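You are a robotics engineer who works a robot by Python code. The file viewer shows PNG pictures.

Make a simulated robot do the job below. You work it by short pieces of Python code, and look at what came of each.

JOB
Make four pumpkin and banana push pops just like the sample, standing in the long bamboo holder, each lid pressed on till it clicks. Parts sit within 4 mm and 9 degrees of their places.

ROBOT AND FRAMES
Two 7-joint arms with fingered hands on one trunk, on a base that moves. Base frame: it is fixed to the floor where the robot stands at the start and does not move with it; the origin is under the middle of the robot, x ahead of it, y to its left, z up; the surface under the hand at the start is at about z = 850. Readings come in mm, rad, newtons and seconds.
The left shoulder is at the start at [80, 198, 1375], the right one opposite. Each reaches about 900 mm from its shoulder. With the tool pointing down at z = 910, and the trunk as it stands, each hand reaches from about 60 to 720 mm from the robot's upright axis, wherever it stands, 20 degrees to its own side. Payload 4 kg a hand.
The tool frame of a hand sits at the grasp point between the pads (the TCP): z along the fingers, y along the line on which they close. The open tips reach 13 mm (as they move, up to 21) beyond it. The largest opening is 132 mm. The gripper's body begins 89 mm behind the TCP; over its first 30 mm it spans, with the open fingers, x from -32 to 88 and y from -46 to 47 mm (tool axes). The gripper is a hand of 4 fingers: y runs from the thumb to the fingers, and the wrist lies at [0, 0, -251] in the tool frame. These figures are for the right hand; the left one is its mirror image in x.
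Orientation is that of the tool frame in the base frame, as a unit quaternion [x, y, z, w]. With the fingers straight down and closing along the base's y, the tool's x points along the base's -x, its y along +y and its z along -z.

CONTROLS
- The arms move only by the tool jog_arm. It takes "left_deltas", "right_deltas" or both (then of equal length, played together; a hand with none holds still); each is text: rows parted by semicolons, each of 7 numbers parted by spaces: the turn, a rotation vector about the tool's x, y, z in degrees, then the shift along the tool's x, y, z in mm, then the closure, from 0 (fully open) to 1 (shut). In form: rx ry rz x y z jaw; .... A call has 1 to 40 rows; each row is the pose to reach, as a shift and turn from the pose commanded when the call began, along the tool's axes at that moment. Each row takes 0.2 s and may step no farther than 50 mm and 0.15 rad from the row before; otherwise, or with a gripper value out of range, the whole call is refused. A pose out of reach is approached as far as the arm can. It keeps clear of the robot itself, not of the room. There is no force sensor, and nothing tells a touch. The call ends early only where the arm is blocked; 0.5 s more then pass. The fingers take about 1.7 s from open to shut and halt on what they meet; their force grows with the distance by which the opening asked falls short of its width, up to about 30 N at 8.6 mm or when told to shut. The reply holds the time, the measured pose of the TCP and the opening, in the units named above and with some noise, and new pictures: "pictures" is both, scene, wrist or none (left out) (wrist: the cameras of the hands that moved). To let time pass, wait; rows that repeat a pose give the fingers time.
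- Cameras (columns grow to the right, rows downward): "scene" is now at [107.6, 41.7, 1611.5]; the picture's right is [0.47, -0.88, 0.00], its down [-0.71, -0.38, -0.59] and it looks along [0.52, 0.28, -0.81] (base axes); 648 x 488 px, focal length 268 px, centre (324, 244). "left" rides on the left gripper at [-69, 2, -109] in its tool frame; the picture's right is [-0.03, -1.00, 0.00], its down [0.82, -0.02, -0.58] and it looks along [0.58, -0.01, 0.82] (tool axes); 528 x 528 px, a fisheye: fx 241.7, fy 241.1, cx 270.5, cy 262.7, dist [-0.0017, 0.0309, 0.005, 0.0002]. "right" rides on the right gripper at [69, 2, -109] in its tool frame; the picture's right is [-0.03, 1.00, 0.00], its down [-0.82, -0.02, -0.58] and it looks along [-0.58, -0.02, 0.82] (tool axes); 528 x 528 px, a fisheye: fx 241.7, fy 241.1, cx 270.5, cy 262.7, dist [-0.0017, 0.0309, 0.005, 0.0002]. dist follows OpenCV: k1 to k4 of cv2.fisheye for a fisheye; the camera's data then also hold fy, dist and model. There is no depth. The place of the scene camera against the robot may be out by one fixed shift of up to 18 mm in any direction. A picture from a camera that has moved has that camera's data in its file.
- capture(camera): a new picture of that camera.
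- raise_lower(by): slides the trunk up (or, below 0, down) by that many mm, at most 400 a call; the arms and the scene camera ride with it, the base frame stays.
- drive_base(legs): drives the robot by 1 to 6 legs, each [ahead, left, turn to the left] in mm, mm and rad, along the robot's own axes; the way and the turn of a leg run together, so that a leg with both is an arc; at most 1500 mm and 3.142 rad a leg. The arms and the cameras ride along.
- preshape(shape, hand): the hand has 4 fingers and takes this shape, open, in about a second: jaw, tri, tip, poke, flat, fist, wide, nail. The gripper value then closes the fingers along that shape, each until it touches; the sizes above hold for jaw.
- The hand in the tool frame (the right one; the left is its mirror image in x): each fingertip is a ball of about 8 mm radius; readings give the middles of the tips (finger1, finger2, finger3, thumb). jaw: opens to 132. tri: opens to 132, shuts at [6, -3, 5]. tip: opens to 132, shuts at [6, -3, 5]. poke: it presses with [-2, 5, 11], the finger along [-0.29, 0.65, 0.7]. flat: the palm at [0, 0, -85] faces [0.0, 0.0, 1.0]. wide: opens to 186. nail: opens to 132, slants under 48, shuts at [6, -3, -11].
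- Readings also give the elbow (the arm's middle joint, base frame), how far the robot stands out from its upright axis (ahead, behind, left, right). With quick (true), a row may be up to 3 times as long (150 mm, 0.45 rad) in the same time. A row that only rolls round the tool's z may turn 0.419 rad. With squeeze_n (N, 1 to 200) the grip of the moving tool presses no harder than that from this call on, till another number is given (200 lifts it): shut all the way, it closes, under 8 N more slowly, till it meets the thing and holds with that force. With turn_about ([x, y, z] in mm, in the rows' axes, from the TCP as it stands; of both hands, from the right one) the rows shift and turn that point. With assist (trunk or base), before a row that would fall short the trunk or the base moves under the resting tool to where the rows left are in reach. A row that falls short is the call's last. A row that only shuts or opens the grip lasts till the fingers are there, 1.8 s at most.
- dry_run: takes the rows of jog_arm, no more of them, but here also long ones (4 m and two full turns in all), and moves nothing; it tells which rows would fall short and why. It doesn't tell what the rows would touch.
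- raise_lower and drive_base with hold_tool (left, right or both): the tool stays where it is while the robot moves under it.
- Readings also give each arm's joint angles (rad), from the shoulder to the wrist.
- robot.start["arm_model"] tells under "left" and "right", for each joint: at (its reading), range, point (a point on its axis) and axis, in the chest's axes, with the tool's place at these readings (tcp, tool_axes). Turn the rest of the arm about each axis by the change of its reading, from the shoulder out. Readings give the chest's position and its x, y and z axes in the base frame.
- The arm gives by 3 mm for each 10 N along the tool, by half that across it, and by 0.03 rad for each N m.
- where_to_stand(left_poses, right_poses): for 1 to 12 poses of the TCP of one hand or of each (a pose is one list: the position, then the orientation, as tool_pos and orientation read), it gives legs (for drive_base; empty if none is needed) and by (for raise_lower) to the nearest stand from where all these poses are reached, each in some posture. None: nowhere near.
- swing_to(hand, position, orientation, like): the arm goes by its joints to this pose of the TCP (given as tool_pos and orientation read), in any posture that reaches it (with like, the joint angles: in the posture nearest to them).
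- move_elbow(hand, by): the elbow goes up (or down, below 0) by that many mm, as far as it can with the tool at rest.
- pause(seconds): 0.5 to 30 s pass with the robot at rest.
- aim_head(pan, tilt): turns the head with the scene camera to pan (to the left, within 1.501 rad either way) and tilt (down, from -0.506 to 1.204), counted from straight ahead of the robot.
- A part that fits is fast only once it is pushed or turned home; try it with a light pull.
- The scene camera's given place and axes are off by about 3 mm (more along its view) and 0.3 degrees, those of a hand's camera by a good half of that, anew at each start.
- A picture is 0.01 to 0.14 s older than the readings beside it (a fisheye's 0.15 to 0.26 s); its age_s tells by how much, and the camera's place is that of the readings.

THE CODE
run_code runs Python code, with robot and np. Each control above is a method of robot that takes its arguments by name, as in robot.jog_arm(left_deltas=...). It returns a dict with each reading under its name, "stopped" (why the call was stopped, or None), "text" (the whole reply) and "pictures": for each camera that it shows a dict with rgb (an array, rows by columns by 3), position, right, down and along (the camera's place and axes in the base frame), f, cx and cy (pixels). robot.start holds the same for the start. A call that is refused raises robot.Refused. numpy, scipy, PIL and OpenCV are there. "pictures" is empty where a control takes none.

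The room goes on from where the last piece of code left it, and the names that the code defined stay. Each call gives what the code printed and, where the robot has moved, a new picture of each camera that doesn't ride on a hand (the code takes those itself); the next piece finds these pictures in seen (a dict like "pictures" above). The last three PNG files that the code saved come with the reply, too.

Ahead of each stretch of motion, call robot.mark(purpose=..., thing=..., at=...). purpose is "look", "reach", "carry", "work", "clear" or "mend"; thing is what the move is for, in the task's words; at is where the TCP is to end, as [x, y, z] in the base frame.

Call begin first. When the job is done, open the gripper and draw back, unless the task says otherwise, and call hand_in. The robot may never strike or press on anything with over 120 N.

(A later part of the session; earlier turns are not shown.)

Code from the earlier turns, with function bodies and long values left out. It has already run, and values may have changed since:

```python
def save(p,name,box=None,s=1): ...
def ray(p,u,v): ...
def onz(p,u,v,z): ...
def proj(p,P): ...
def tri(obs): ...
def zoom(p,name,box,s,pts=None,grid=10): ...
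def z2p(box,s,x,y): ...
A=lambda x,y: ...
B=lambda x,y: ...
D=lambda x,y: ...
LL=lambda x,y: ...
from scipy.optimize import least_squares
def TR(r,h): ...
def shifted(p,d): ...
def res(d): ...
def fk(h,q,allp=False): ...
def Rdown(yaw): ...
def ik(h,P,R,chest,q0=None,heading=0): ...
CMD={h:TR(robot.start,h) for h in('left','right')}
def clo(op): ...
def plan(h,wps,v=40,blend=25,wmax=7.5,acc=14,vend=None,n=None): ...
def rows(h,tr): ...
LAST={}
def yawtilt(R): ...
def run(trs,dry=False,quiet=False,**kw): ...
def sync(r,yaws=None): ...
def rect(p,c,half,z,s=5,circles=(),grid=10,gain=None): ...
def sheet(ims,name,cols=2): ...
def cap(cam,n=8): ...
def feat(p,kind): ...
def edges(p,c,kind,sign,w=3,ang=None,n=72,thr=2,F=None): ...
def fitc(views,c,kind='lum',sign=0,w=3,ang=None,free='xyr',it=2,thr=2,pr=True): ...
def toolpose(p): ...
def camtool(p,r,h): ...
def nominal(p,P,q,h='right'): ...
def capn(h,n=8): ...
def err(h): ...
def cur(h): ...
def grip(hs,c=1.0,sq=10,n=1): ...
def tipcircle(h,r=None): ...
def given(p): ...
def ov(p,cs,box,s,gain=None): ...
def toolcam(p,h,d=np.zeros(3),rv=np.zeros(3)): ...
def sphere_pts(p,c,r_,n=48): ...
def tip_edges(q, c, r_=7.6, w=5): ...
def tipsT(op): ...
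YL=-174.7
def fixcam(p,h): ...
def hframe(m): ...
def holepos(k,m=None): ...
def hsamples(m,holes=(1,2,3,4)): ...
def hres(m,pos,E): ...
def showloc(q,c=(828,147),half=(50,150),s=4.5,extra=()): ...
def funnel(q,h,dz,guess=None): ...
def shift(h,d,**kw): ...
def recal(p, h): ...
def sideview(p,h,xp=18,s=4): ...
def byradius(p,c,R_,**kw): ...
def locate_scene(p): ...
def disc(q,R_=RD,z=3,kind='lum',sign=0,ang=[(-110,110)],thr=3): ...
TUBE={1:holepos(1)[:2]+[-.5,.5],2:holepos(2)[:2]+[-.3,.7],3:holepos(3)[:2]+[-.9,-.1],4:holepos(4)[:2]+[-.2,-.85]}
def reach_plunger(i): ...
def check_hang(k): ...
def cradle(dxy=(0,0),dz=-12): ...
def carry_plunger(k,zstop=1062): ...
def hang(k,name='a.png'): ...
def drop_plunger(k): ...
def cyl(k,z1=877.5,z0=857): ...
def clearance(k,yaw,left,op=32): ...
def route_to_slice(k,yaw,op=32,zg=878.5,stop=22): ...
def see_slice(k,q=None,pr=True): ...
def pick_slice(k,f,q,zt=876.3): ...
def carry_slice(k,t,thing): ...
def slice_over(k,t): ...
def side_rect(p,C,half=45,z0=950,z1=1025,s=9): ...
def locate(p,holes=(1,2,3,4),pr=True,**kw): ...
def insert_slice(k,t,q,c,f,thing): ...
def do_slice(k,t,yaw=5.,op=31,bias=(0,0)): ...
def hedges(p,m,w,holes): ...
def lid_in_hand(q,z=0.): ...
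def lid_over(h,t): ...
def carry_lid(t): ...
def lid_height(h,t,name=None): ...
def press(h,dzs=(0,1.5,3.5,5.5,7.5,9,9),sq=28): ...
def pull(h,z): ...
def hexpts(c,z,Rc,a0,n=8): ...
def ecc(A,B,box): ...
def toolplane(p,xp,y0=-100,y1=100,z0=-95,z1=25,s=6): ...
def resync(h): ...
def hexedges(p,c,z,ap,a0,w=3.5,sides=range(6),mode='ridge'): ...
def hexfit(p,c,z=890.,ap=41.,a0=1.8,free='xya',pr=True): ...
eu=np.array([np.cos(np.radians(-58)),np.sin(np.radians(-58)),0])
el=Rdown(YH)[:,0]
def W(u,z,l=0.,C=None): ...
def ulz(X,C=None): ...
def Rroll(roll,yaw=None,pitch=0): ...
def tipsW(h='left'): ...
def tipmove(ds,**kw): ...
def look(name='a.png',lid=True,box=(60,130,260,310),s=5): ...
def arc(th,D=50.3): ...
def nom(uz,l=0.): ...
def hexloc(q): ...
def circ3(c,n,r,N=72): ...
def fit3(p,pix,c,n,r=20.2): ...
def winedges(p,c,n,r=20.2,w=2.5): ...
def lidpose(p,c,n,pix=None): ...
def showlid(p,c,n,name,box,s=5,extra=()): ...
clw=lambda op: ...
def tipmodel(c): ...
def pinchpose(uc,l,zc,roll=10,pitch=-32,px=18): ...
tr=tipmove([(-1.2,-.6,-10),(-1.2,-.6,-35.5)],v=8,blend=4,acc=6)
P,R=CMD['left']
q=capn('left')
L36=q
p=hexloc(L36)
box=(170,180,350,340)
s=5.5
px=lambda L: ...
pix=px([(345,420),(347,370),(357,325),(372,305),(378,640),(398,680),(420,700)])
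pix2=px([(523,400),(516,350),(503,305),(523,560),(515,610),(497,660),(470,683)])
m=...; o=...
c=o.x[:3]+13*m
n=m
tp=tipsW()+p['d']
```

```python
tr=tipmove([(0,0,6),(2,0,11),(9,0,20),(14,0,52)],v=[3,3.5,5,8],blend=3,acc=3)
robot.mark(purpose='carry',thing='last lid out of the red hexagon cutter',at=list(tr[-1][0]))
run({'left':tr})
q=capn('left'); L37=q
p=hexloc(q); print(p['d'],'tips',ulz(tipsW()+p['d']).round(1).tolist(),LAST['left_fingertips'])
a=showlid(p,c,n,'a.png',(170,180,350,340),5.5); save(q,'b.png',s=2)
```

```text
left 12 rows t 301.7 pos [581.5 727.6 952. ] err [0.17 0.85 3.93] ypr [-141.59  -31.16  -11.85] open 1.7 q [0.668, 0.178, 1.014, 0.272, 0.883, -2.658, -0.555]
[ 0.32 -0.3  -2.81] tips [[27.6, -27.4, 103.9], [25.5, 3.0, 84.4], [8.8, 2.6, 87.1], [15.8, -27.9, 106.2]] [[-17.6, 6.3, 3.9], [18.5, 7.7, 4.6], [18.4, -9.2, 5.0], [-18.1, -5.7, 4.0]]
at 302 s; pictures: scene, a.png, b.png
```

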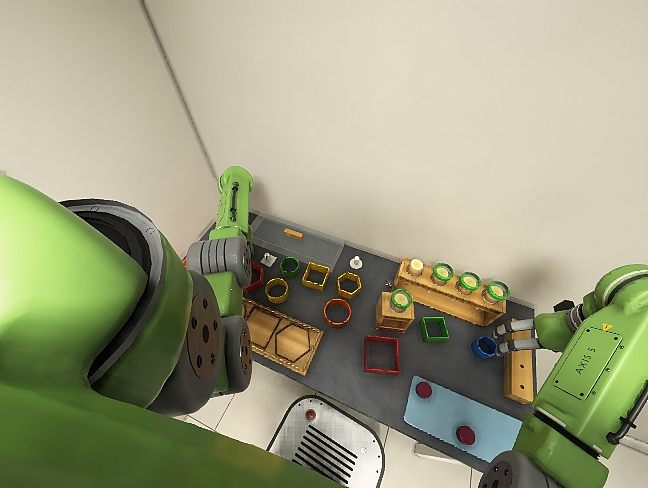

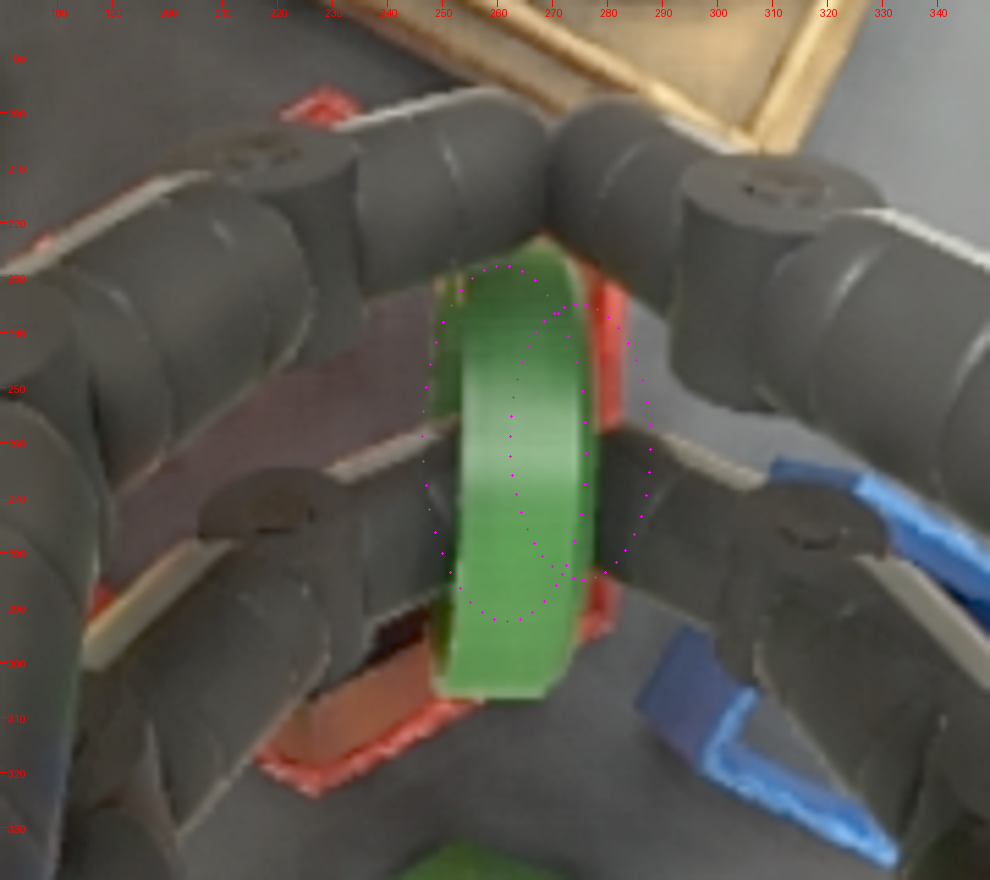

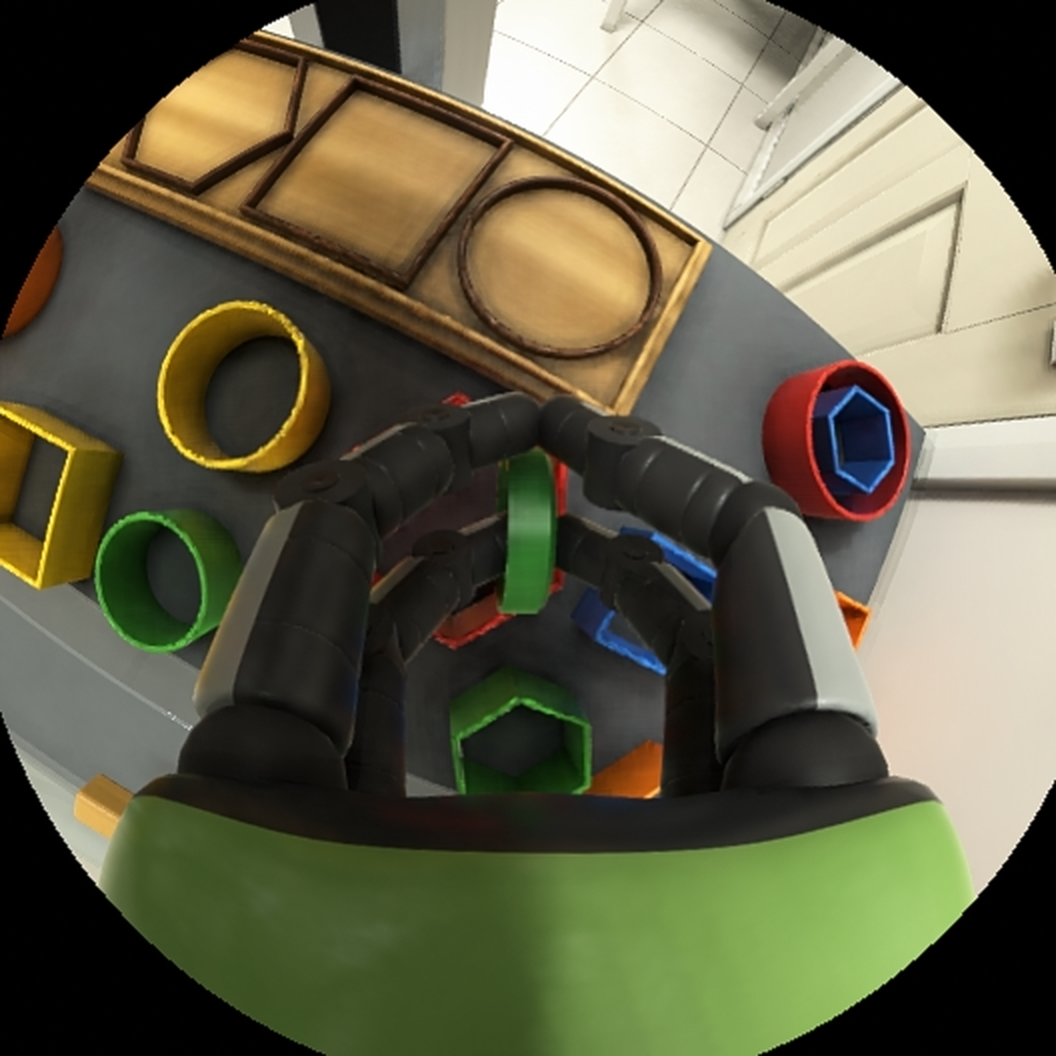

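```python
p=L37
def tool2w(p,X): return p['tcp']+np.asarray(X)@p['R'].T
pix=px([(430,400),(432,350),(437,305),(433,640),(436,680)]); pix2=px([(462,450),(463,380),(461,520),(458,590),(452,650),(466,320)])
ends=px([(490,697),(520,697),(540,237)])
D1=np.array([ray(p,*u) for u in np.r_[pix,pix2]]); D3=np.array([ray(p,*u) for u in ends])
def model(v):
    n=p['R']@np.array([v[3],-1,v[4]]); n/=np.linalg.norm(n); return tool2w(p,v[:3]),n
def f(v):
    c,n=model(v); E=proj(p,circ3(c,n,25.2,720)); o=[np.min(np.linalg.norm(E-u,axis=1)) for u in np.r_[pix,pix2]]
    for D in D3:
        m=np.cross(D,n); m/=np.linalg.norm(m); o.append((abs((c-p['position'])@m)-25.2)*1.6)
    return o
o=least_squares(f,[20,12,13,0,0],diff_step=1e-2,x_scale=[1,1,1,.05,.05]); print(o.x,np.round(o.fun,1))
cb,n=model(o.x); LIDT=o.x.copy()
showlid(p,cb+13*n,n,'a.png',box,5.5,extra=list(circ3(cb+10.5*n,n,25.2,40)))
print('normal',np.array([n@eu,n@el,n[2]]),'bottom centre',ulz(cb+hexloc(p)['d']))
S3=cap('scene'); rect(S3,(650,400),(260,330),850,s=2.2,grid=50).save('b.png')
```

```text
[19.47 11.91 11.63 -0.07 -0.04] [ 4.1  3.   1.   2.4  0.2  1.3  2.1  1.1  1.1  1.3  3.8 -0.2 -0.2 -0.3]
normal [-0.97 -0.04  0.24] bottom centre [28.46  0.13 77.28]
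at 302 s; pictures: a.png, b.png
```

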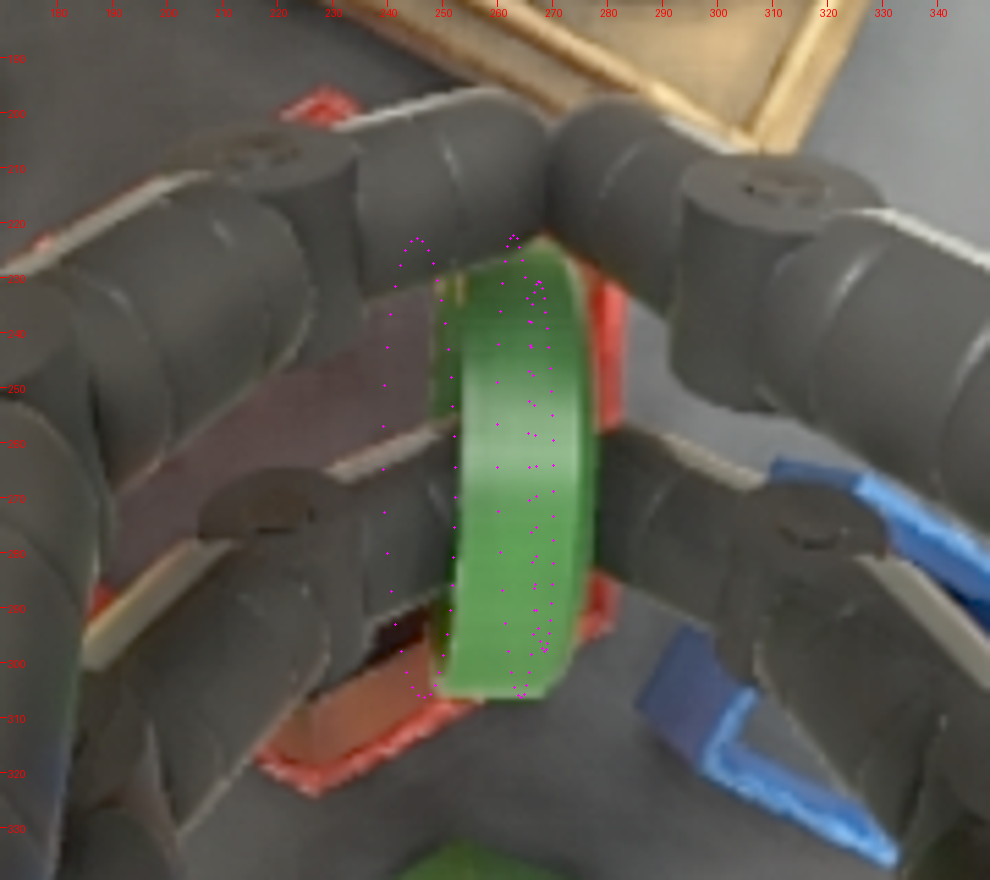

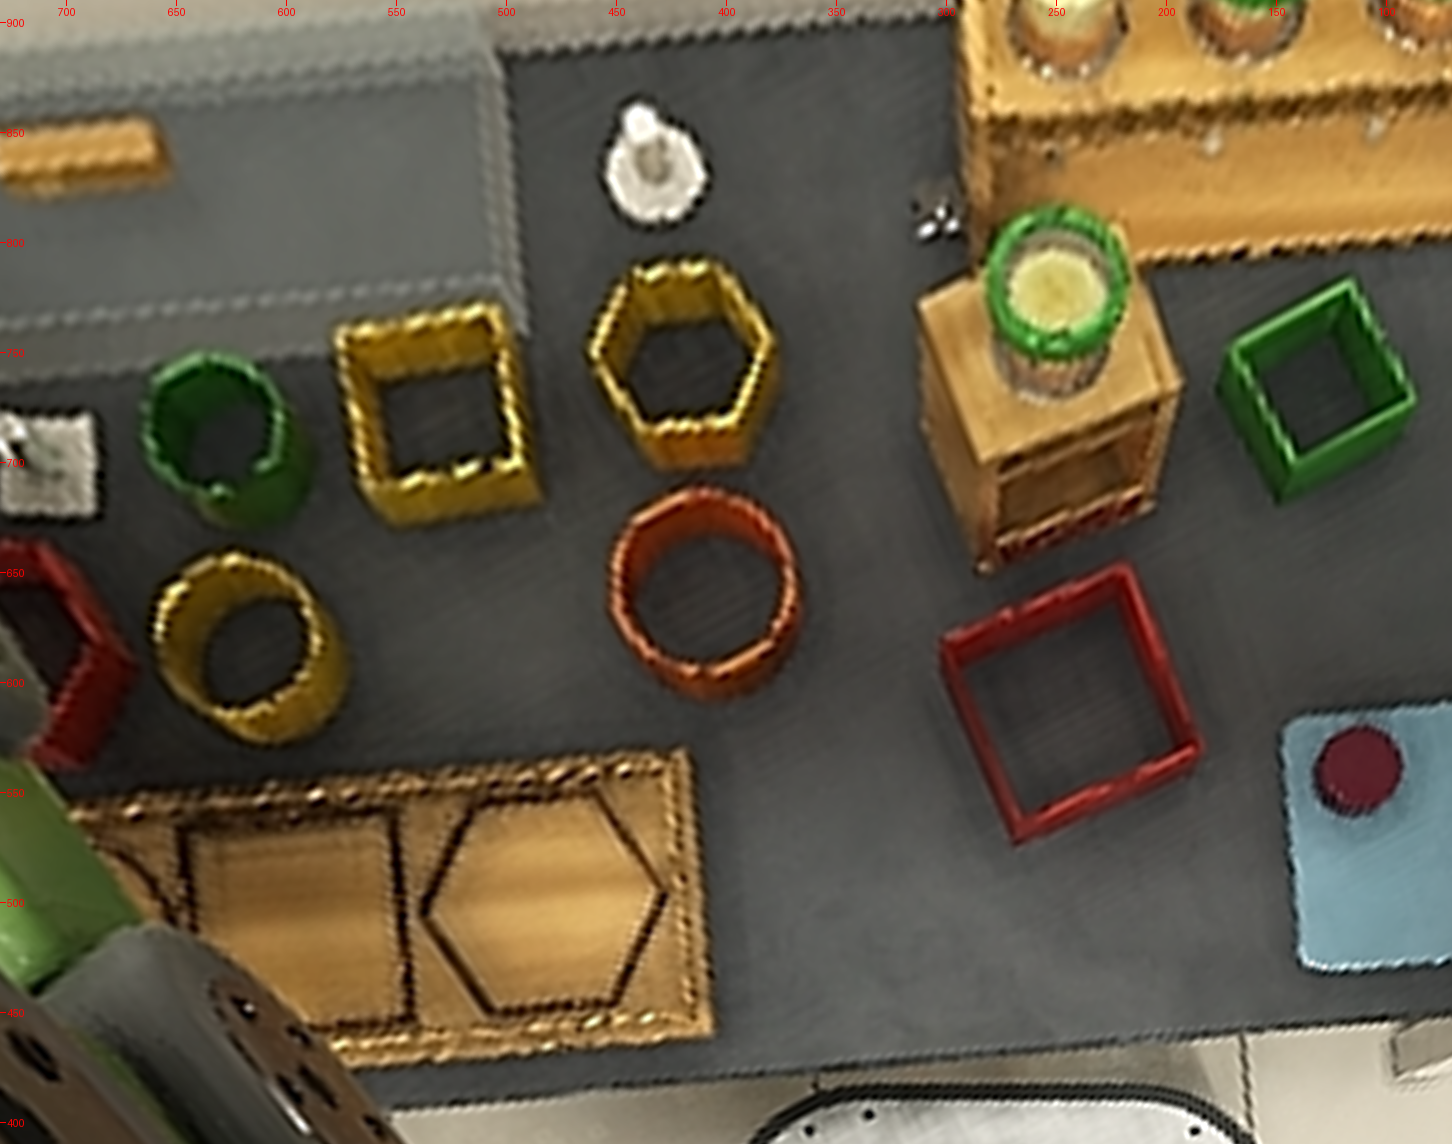

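```python
R=Rroll(2,yaw=-180); T=np.array([610,539.5,886.3-4.0])
P=CMD['left'][0]
tr=plan('left',[((612,650,958),Rroll(6,yaw=-163,pitch=-15)),((T[0],T[1],945),R),(T+[0,0,10],),(T,)],v=[24,26,14,4],blend=[40,18,4],acc=8,wmax=6)
d=run({'left':tr},dry=True)
for P_,R_,c_ in tr: print(np.round(P_),np.round(P_+R_@[19.5,4,12.5]+[0,0,4-25.2]))
if 'every row' in d['text']:
    robot.mark(purpose='carry',thing='last lid to a free spot on the table',at=[T[0],T[1],886])
    run({'left':tr})
    q=capn('left'); L38=q; save(q,'a.png',s=2); print(LAST['left_fingertips'])
    sheet([ov(L37,[],(215,200,315,320),7),ov(q,[],(215,200,315,320),7)],'b.png')
```

```text
19 rows every row is in reach
left fingertips at the last pose, as now bent (base frame): [[592.0, 534.0, 882.0], [628.0, 532.0, 882.0], [628.0, 549.0, 882.0], [592.0, 546.0, 882.0]]
[582. 725. 948.] [591. 730. 906.]
[584. 720. 949.] [593. 724. 907.]
[588. 711. 950.] [598. 715. 908.]
[593. 698. 952.] [604. 703. 910.]
[599. 682. 954.] [612. 686. 913.]
[605. 664. 955.] [619. 667. 916.]
[609. 644. 956.] [625. 646. 917.]
[611. 618. 954.] [628. 619. 917.]
[611. 593. 951.] [629. 593. 915.]
[611. 570. 949.] [629. 569. 913.]
[610. 553. 946.] [629. 550. 912.]
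[610. 544. 941.] [630. 541. 907.]
[610. 540. 929.] [630. 536. 895.]
[610. 540. 916.] [630. 536. 882.]
[610. 540. 902.] [630. 536. 868.]
[610. 539. 893.] [630. 536. 859.]
[610. 540. 889.] [630. 536. 855.]
[610. 540. 885.] [630. 536. 851.]
[610. 540. 882.] [630. 536. 848.]
left 19 rows t 306.1 pos [611.6 540.6 889.3] err [1.6 1.1 7. ] ypr [179.88   0.46  -2.06] open 1.9 q [0.255, -0.654, 1.018, 1.311, 0.646, -2.032, -1.154]
[[-17.6, 6.3, 3.9], [18.0, 7.3, 3.8], [18.4, -9.2, 5.0], [-18.1, -5.7, 4.0]]
at 306 s; pictures: scene, a.png, b.png
```

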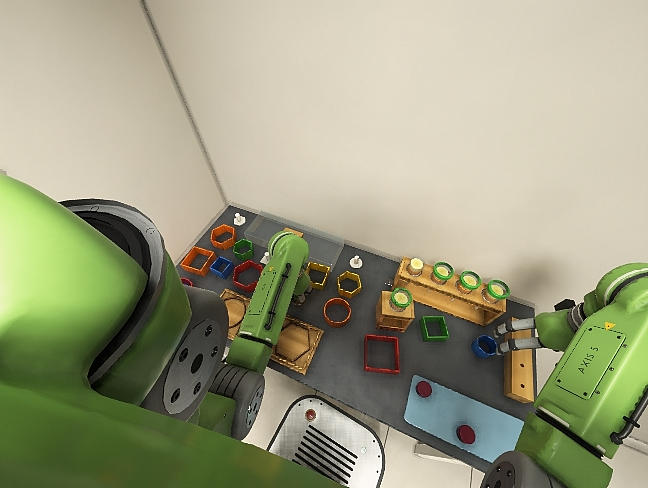

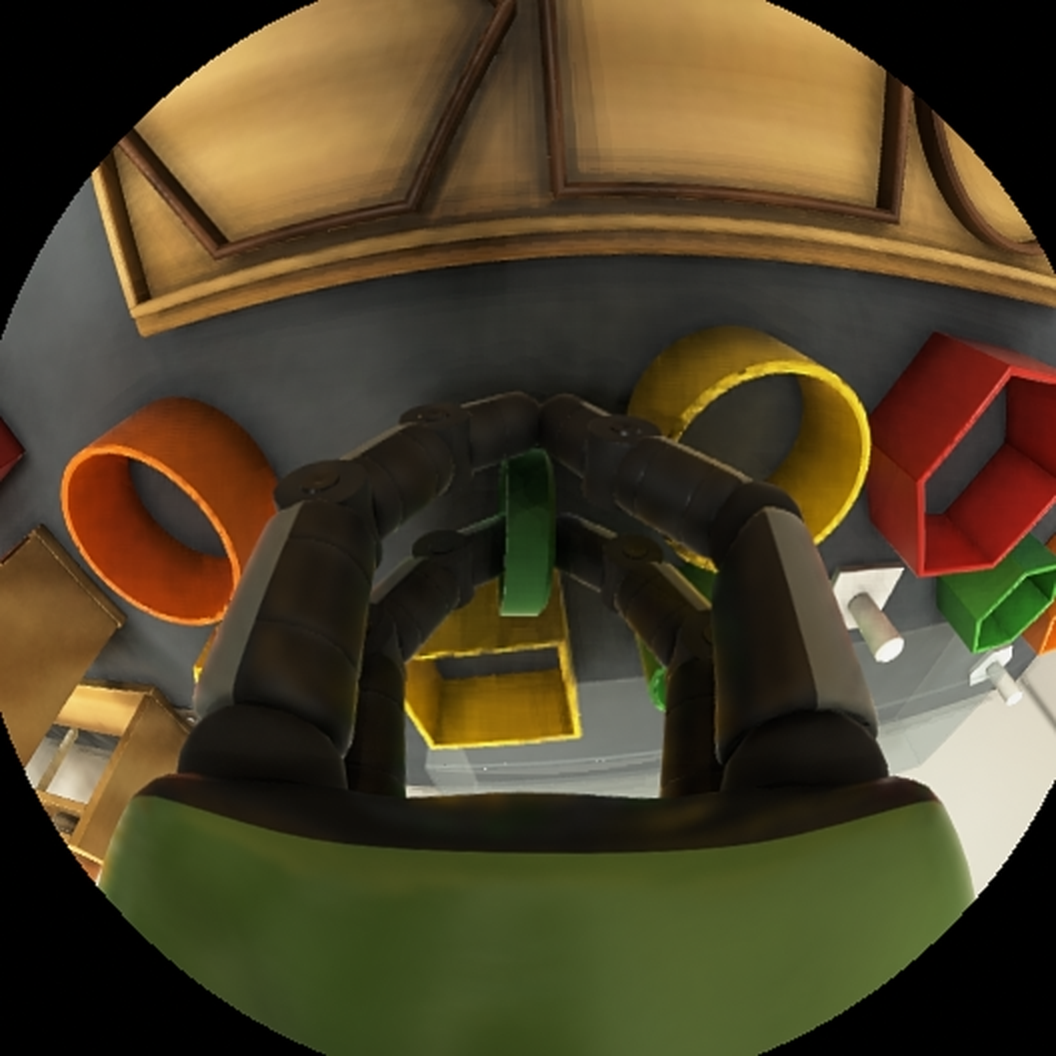

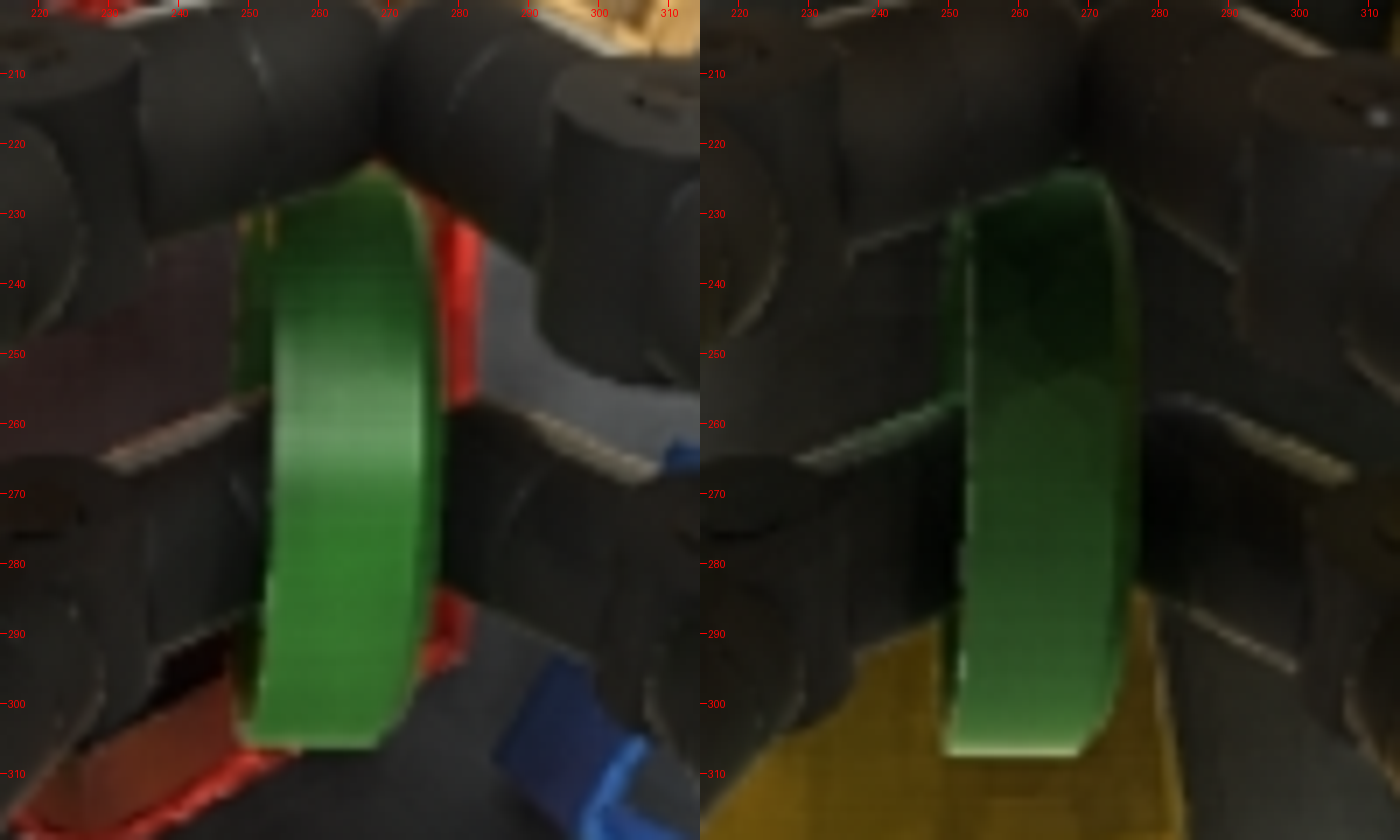

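```python
P,R=CMD['left']
ops=[10,21,32,42,48,48,48,48]; sh=[0,2,8,15,23,31,37,41]; dz=[2,2.5,2.5,3,3.5,4,4,4]
tr=[(P+[0,-s_,z_],R,clw(o_)) for o_,s_,z_ in zip(ops,sh,dz)]
robot.mark(purpose='work',thing='lay the last lid flat, top up',at=list(tr[-1][0]))
run({'left':tr})
import time; time.sleep(.5)
q=capn('left'); L39=q; save(q,'a.png',s=2); print(LAST['left_fingertips'])
rect(q,(625,505),(60,80),863,s=6,gain=(0,160)).save('b.png')
```

```text
left 8 rows t 308.1 pos [608.6 497.7 891.1] err [-1.4 -0.8  4.8] ypr [179.77   0.11  -1.95] open 47.7 q [0.117, -0.7, 1.047, 1.319, 0.646, -2.037, -1.016]
[[-18.3, 31.4, 5.4], [18.0, 31.5, 4.6], [18.1, -31.8, 5.1], [-17.6, -31.7, 5.1]]
at 308 s; pictures: scene, a.png, b.png
```

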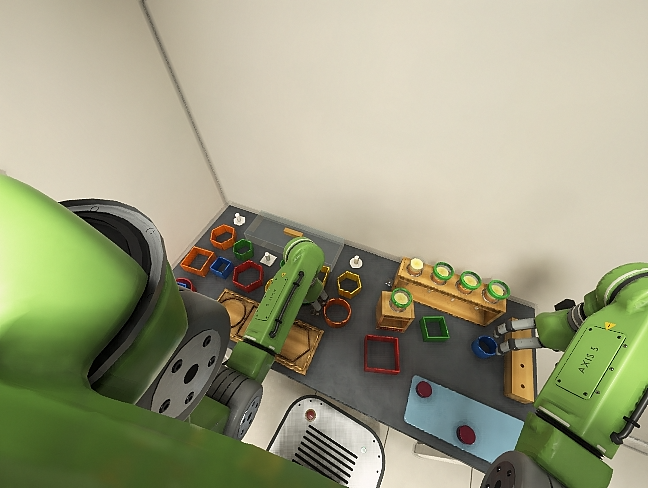

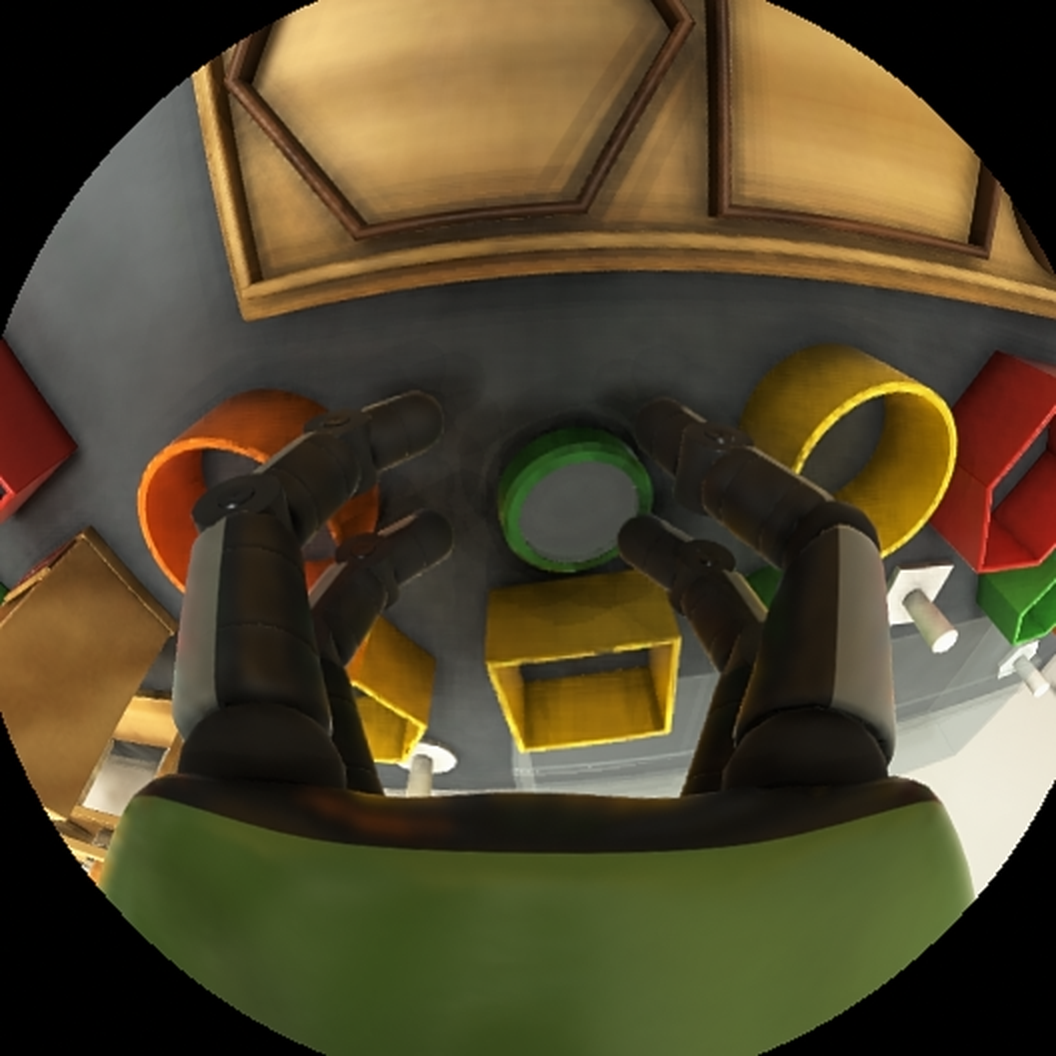

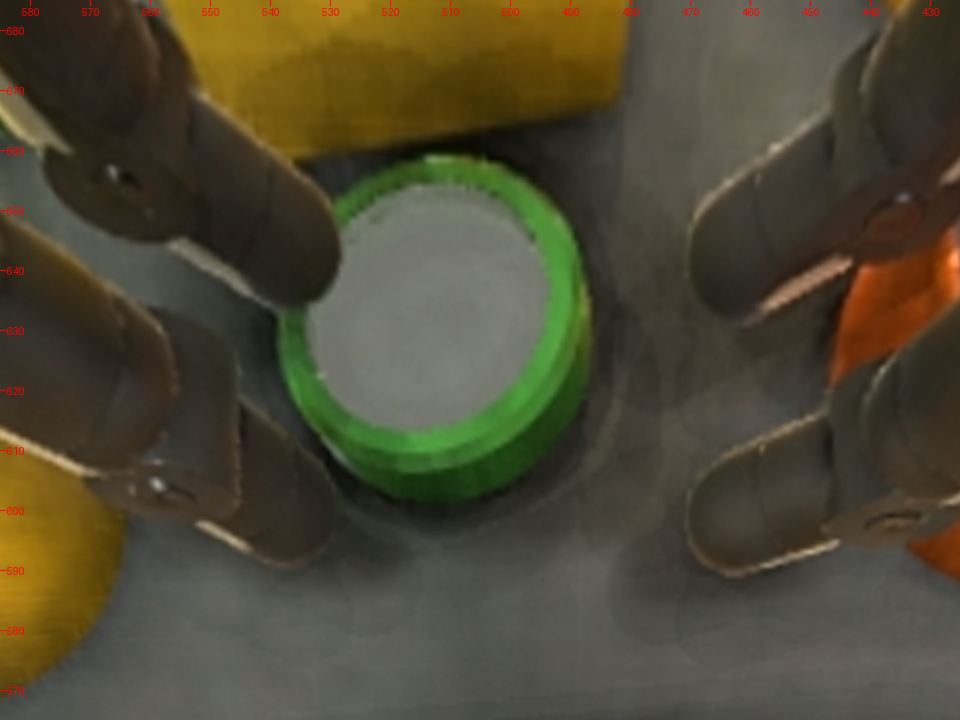

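```python
time.sleep(1.5)
q=capn('left'); L39=q
rect(q,(625,505),(60,80),863,s=6,gain=(0,160)).save('a.png')
w=fitc([q],(633,514,863.3,20.2),'green',1,w=3)
c,n=lidpose(q,w[:3],np.array([0,0,1.])); print(c,n)
showlid(q,c,n,'b.png',(230,195,350,305),7)
```

```text
fit [633.73 514.51 863.3   20.62] n 62 mad 0.62
lid top centre ulz [227.  -83.1  19.3] normal (u,l,z) [-0.12  0.11  0.99] tilt 9.1 n 63 mad 0.03
[629.63 513.45 869.29] [0.03 0.16 0.99]
at 308 s; pictures: a.png, b.png
```

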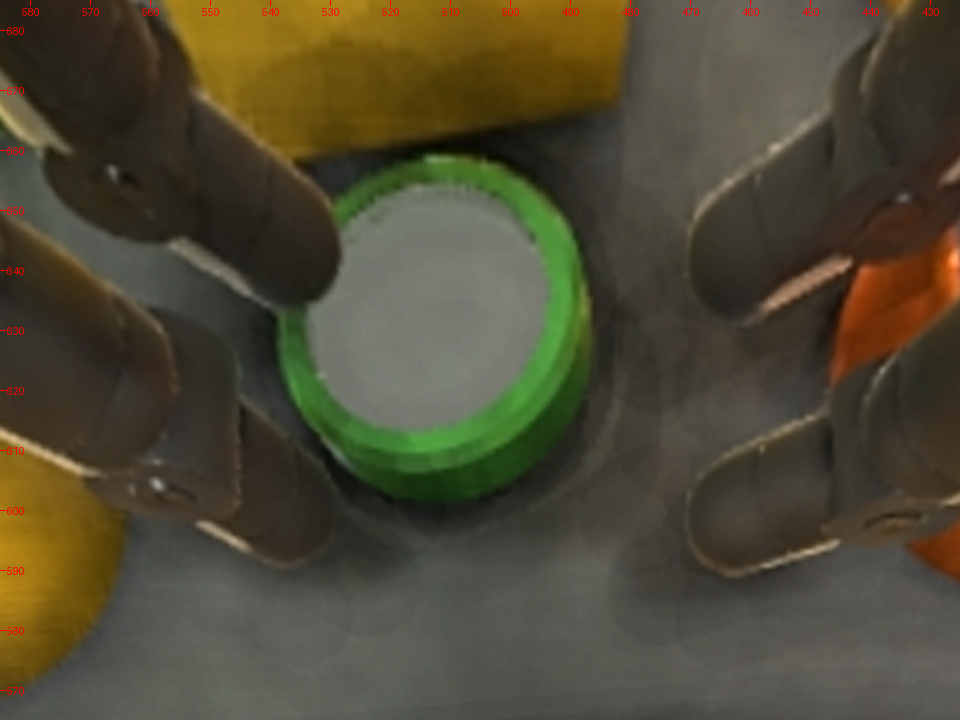

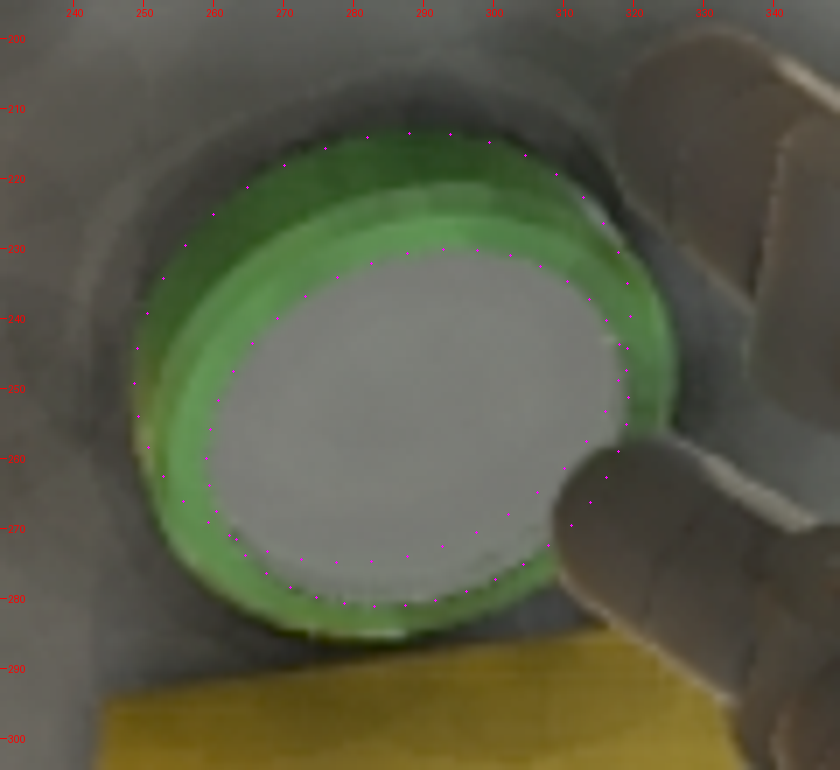

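```python
P=CMD['left'][0]; T=np.array([630.5,511.5,880.5])
robot.mark(purpose='reach',thing='last lid',at=[T[0],T[1],863.5])
run({'left':plan('left',[(T,Rdown(-180),clw(47))],v=12,acc=8)})
q=capn('left'); L40=q
w=fitc([q],(629.6,511,863.3,20.2),'green',1,w=4)
c,n=lidpose(q,w[:3],np.array([0,0,1.])); print(c,n,q['tcp'],CMD['left'][0],tipcircle('left'))
showlid(q,c,n,'a.png',(195,150,345,300),6); rect(q,(630,510),(70,90),890.3,s=5,gain=(0,200)).save('b.png')
```

```text
left 4 rows t 309.6 pos [630.1 511.3 884.3] err [-0.4 -0.2  3.8] ypr [180.     0.11   0.  ] open 46.4 q [0.18, -0.602, 1.025, 1.236, 0.679, -2.032, -1.075]
fit [631.28 519.02 863.3   20.11] n 72 mad 0.08
lid top centre ulz [223.2 -78.7  13.1] normal (u,l,z) [ 0.01 -0.    1.  ] tilt 0.4 n 71 mad 0.09
[631.39 519.01 863.07] [ 0.   -0.01  1.  ] [630.1 511.3 884.3] [630.5 511.5 880.5] (array([ 0.14,  0.44, 35.93]), array([ 0.1 , -0.1 ,  0.11, -0.11]))
at 310 s; pictures: scene, a.png, b.png
```

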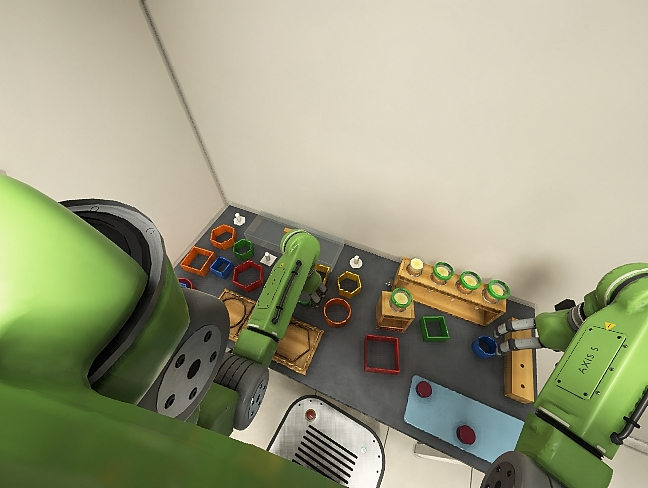

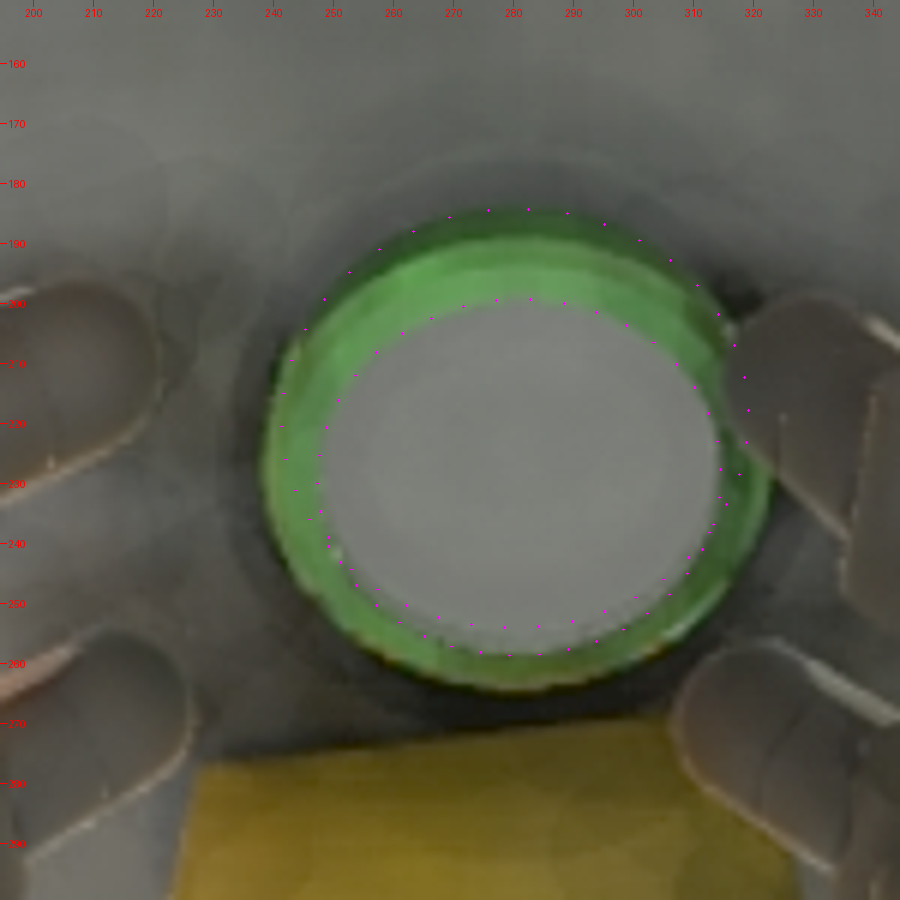

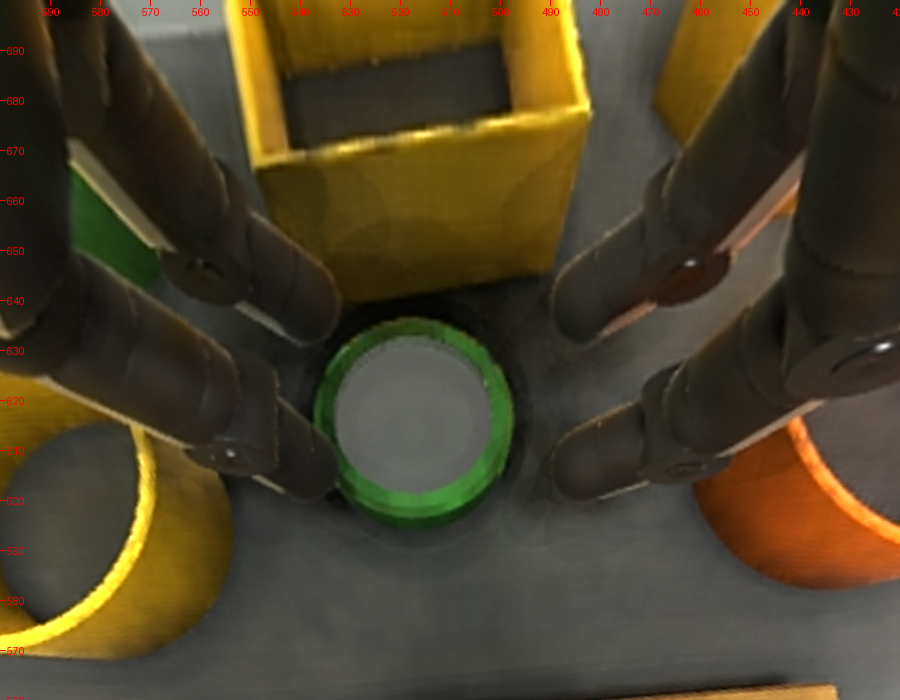

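```python
T=np.array([631.7,518.6,859.6])
robot.mark(purpose='reach',thing='last lid',at=[T[0],T[1],863.5])
tr=plan('left',[(np.r_[T[:2],875],Rdown(YL)),(T,)],v=7,acc=6,blend=2.5)
run({'left':tr})
q=capn('left'); L41=q; w=fitc([q],(631.3,519,863.3,20.2),'green',1,w=3); X=byradius(q,w,20.25,kind='green',sign=1,w=2)
print('lid rel tcp',X-q['tcp'],LAST['left_fingertips'])
rel=X-q['tcp']
if np.hypot(*rel[:2])<2.5 and -2.6<rel[2]<1.5:
    P,R=CMD['left']; run({'left':[(P,R,clw(20))]},squeeze_n=15)
    q=capn('left'); c,w=lid_in_hand(q); X=byradius(q,w,20.25,kind='green',sign=1,w=2); print(c,w,'rel',X-q['tcp'],tipcircle('left'),LAST['left_fingertips'])
    print(lidpose(q,X,np.array([0,0,1.])))
ov(q,[w],(195,155,345,295),6,gain=(0,160)).save('a.png')
```

```text
left 7 rows t 311.5 pos [632.4 520.5 864.7] err [0.7 1.9 5.1] ypr [-174.73    0.01   -0.11] open 46.4 q [0.201, -0.564, 0.977, 1.194, 0.641, -1.96, -1.04]
fit [632.75 521.15 863.3   20.23] n 72 mad 0.05
lid rel tcp [ 0.43  0.67 -1.53] [[-18.3, 31.4, 5.4], [18.0, 31.5, 4.6], [18.1, -30.8, 5.3], [-17.2, -30.9, 6.5]]
left 1 rows t 312.6 pos [632.3 519.1 864.4] err [0.6 0.5 4.8] ypr [-174.84    0.11    0.01] open 34.6 q [0.201, -0.565, 0.977, 1.196, 0.641, -1.958, -1.042]
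[632.28 518.94 864.4 ] [631.87 518.82 864.4   20.08] rel [ 0.14 -0.23 -0.94] (array([-0.03,  0.16, 30.4 ]), array([ 0.08, -0.08,  0.07, -0.08])) [[-18.1, 24.7, 4.4], [17.5, 24.9, 5.0], [17.6, -24.7, 4.2], [-19.0, -23.5, 4.8]]
lid top centre ulz [223.8 -78.1  13.9] normal (u,l,z) [0. 0. 1.] tilt 0.1 n 72 mad 0.02
(array([632.15, 518.83, 863.95]), array([ 0., -0.,  1.]))
at 313 s; pictures: scene, a.png
```

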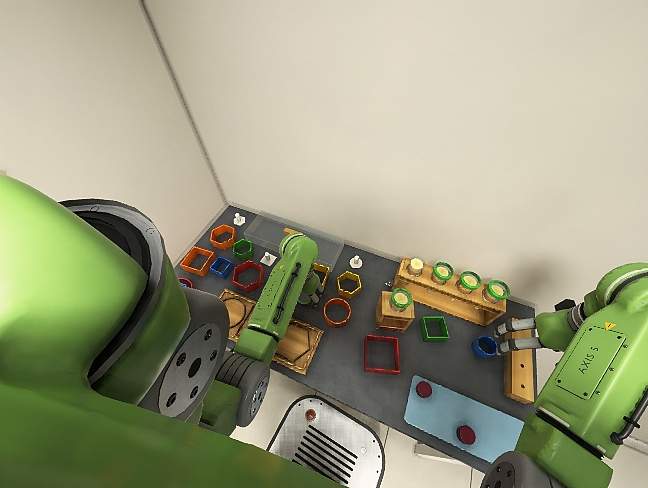

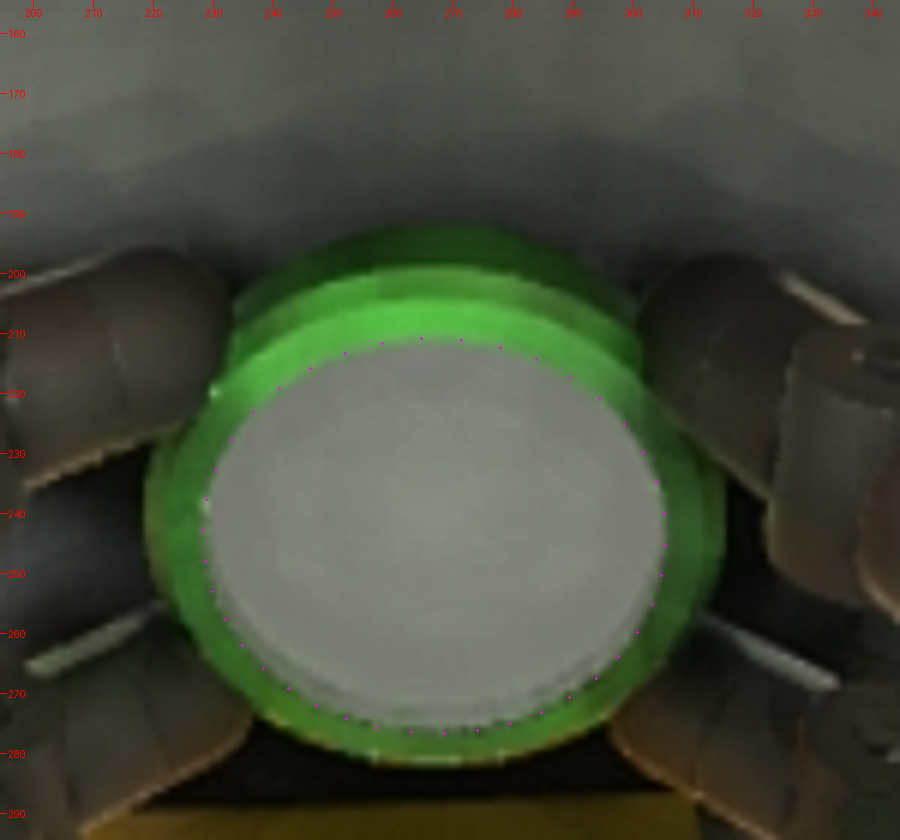

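```python
tc=tipcircle('left')[0]; c=CMD['left'][0]
T=np.r_[TUBE[1],1027.5]-Rdown(YL)@np.array([tc[0]*.5,tc[1]*.5,0])+[1.3,0.7,-3.2]
tr=plan('left',[(c+[0,0,62],),((735,490,985),),((806,385,1040),Rdown(YL)),(T+[0,0,14],),(T,)],v=[20,40,42,36,10],blend=[18,50,50,9])
d=run({'left':tr},dry=True)
if 'every row' in d['text']:
    robot.mark(purpose='carry',thing='lid onto its push pop',at=[T[0],T[1],1014])
    run({'left':tr})
    q,c,w,im=lid_over('left',1); L42=q
    X=byradius(q,w,20.25,kind='green',sign=1,w=2); print('lid by size',X,'to go',TUBE[1]-X[:2])
    im.save('a.png'); save(q,'b.png',s=2)
```

```text
17 rows every row is in reach
left fingertips at the last pose, as now bent (base frame): [[803.0, 226.0, 1023.0], [838.0, 230.0, 1023.0], [834.0, 278.0, 1024.0], [797.0, 274.0, 1023.0]]
left 17 rows t 317.2 pos [ 817.6  253.5 1026.6] err [-1.12  0.69  2.3 ] ypr [-174.84    0.12   -0.11] open 34.6 q [-0.389, 0.342, 0.988, 0.428, 0.766, -2.187, -0.325]
locate d [ 0.07 -0.11  0.91] (free [-0.18  0.11  1.76] ) n 216 mad 0.18
tips [ 817.52  253.11 1027.51] window [ 817.22  252.93 1027.51   20.07] to go (tips) [-0.11 -1.07] (window) [ 0.19 -0.9 ] cmd-true [ 1.04 -0.58 -3.21]
lid by size [ 817.81  252.99 1026.55] to go [-0.4  -0.95]
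at 317 s; pictures: scene, a.png, b.png
```

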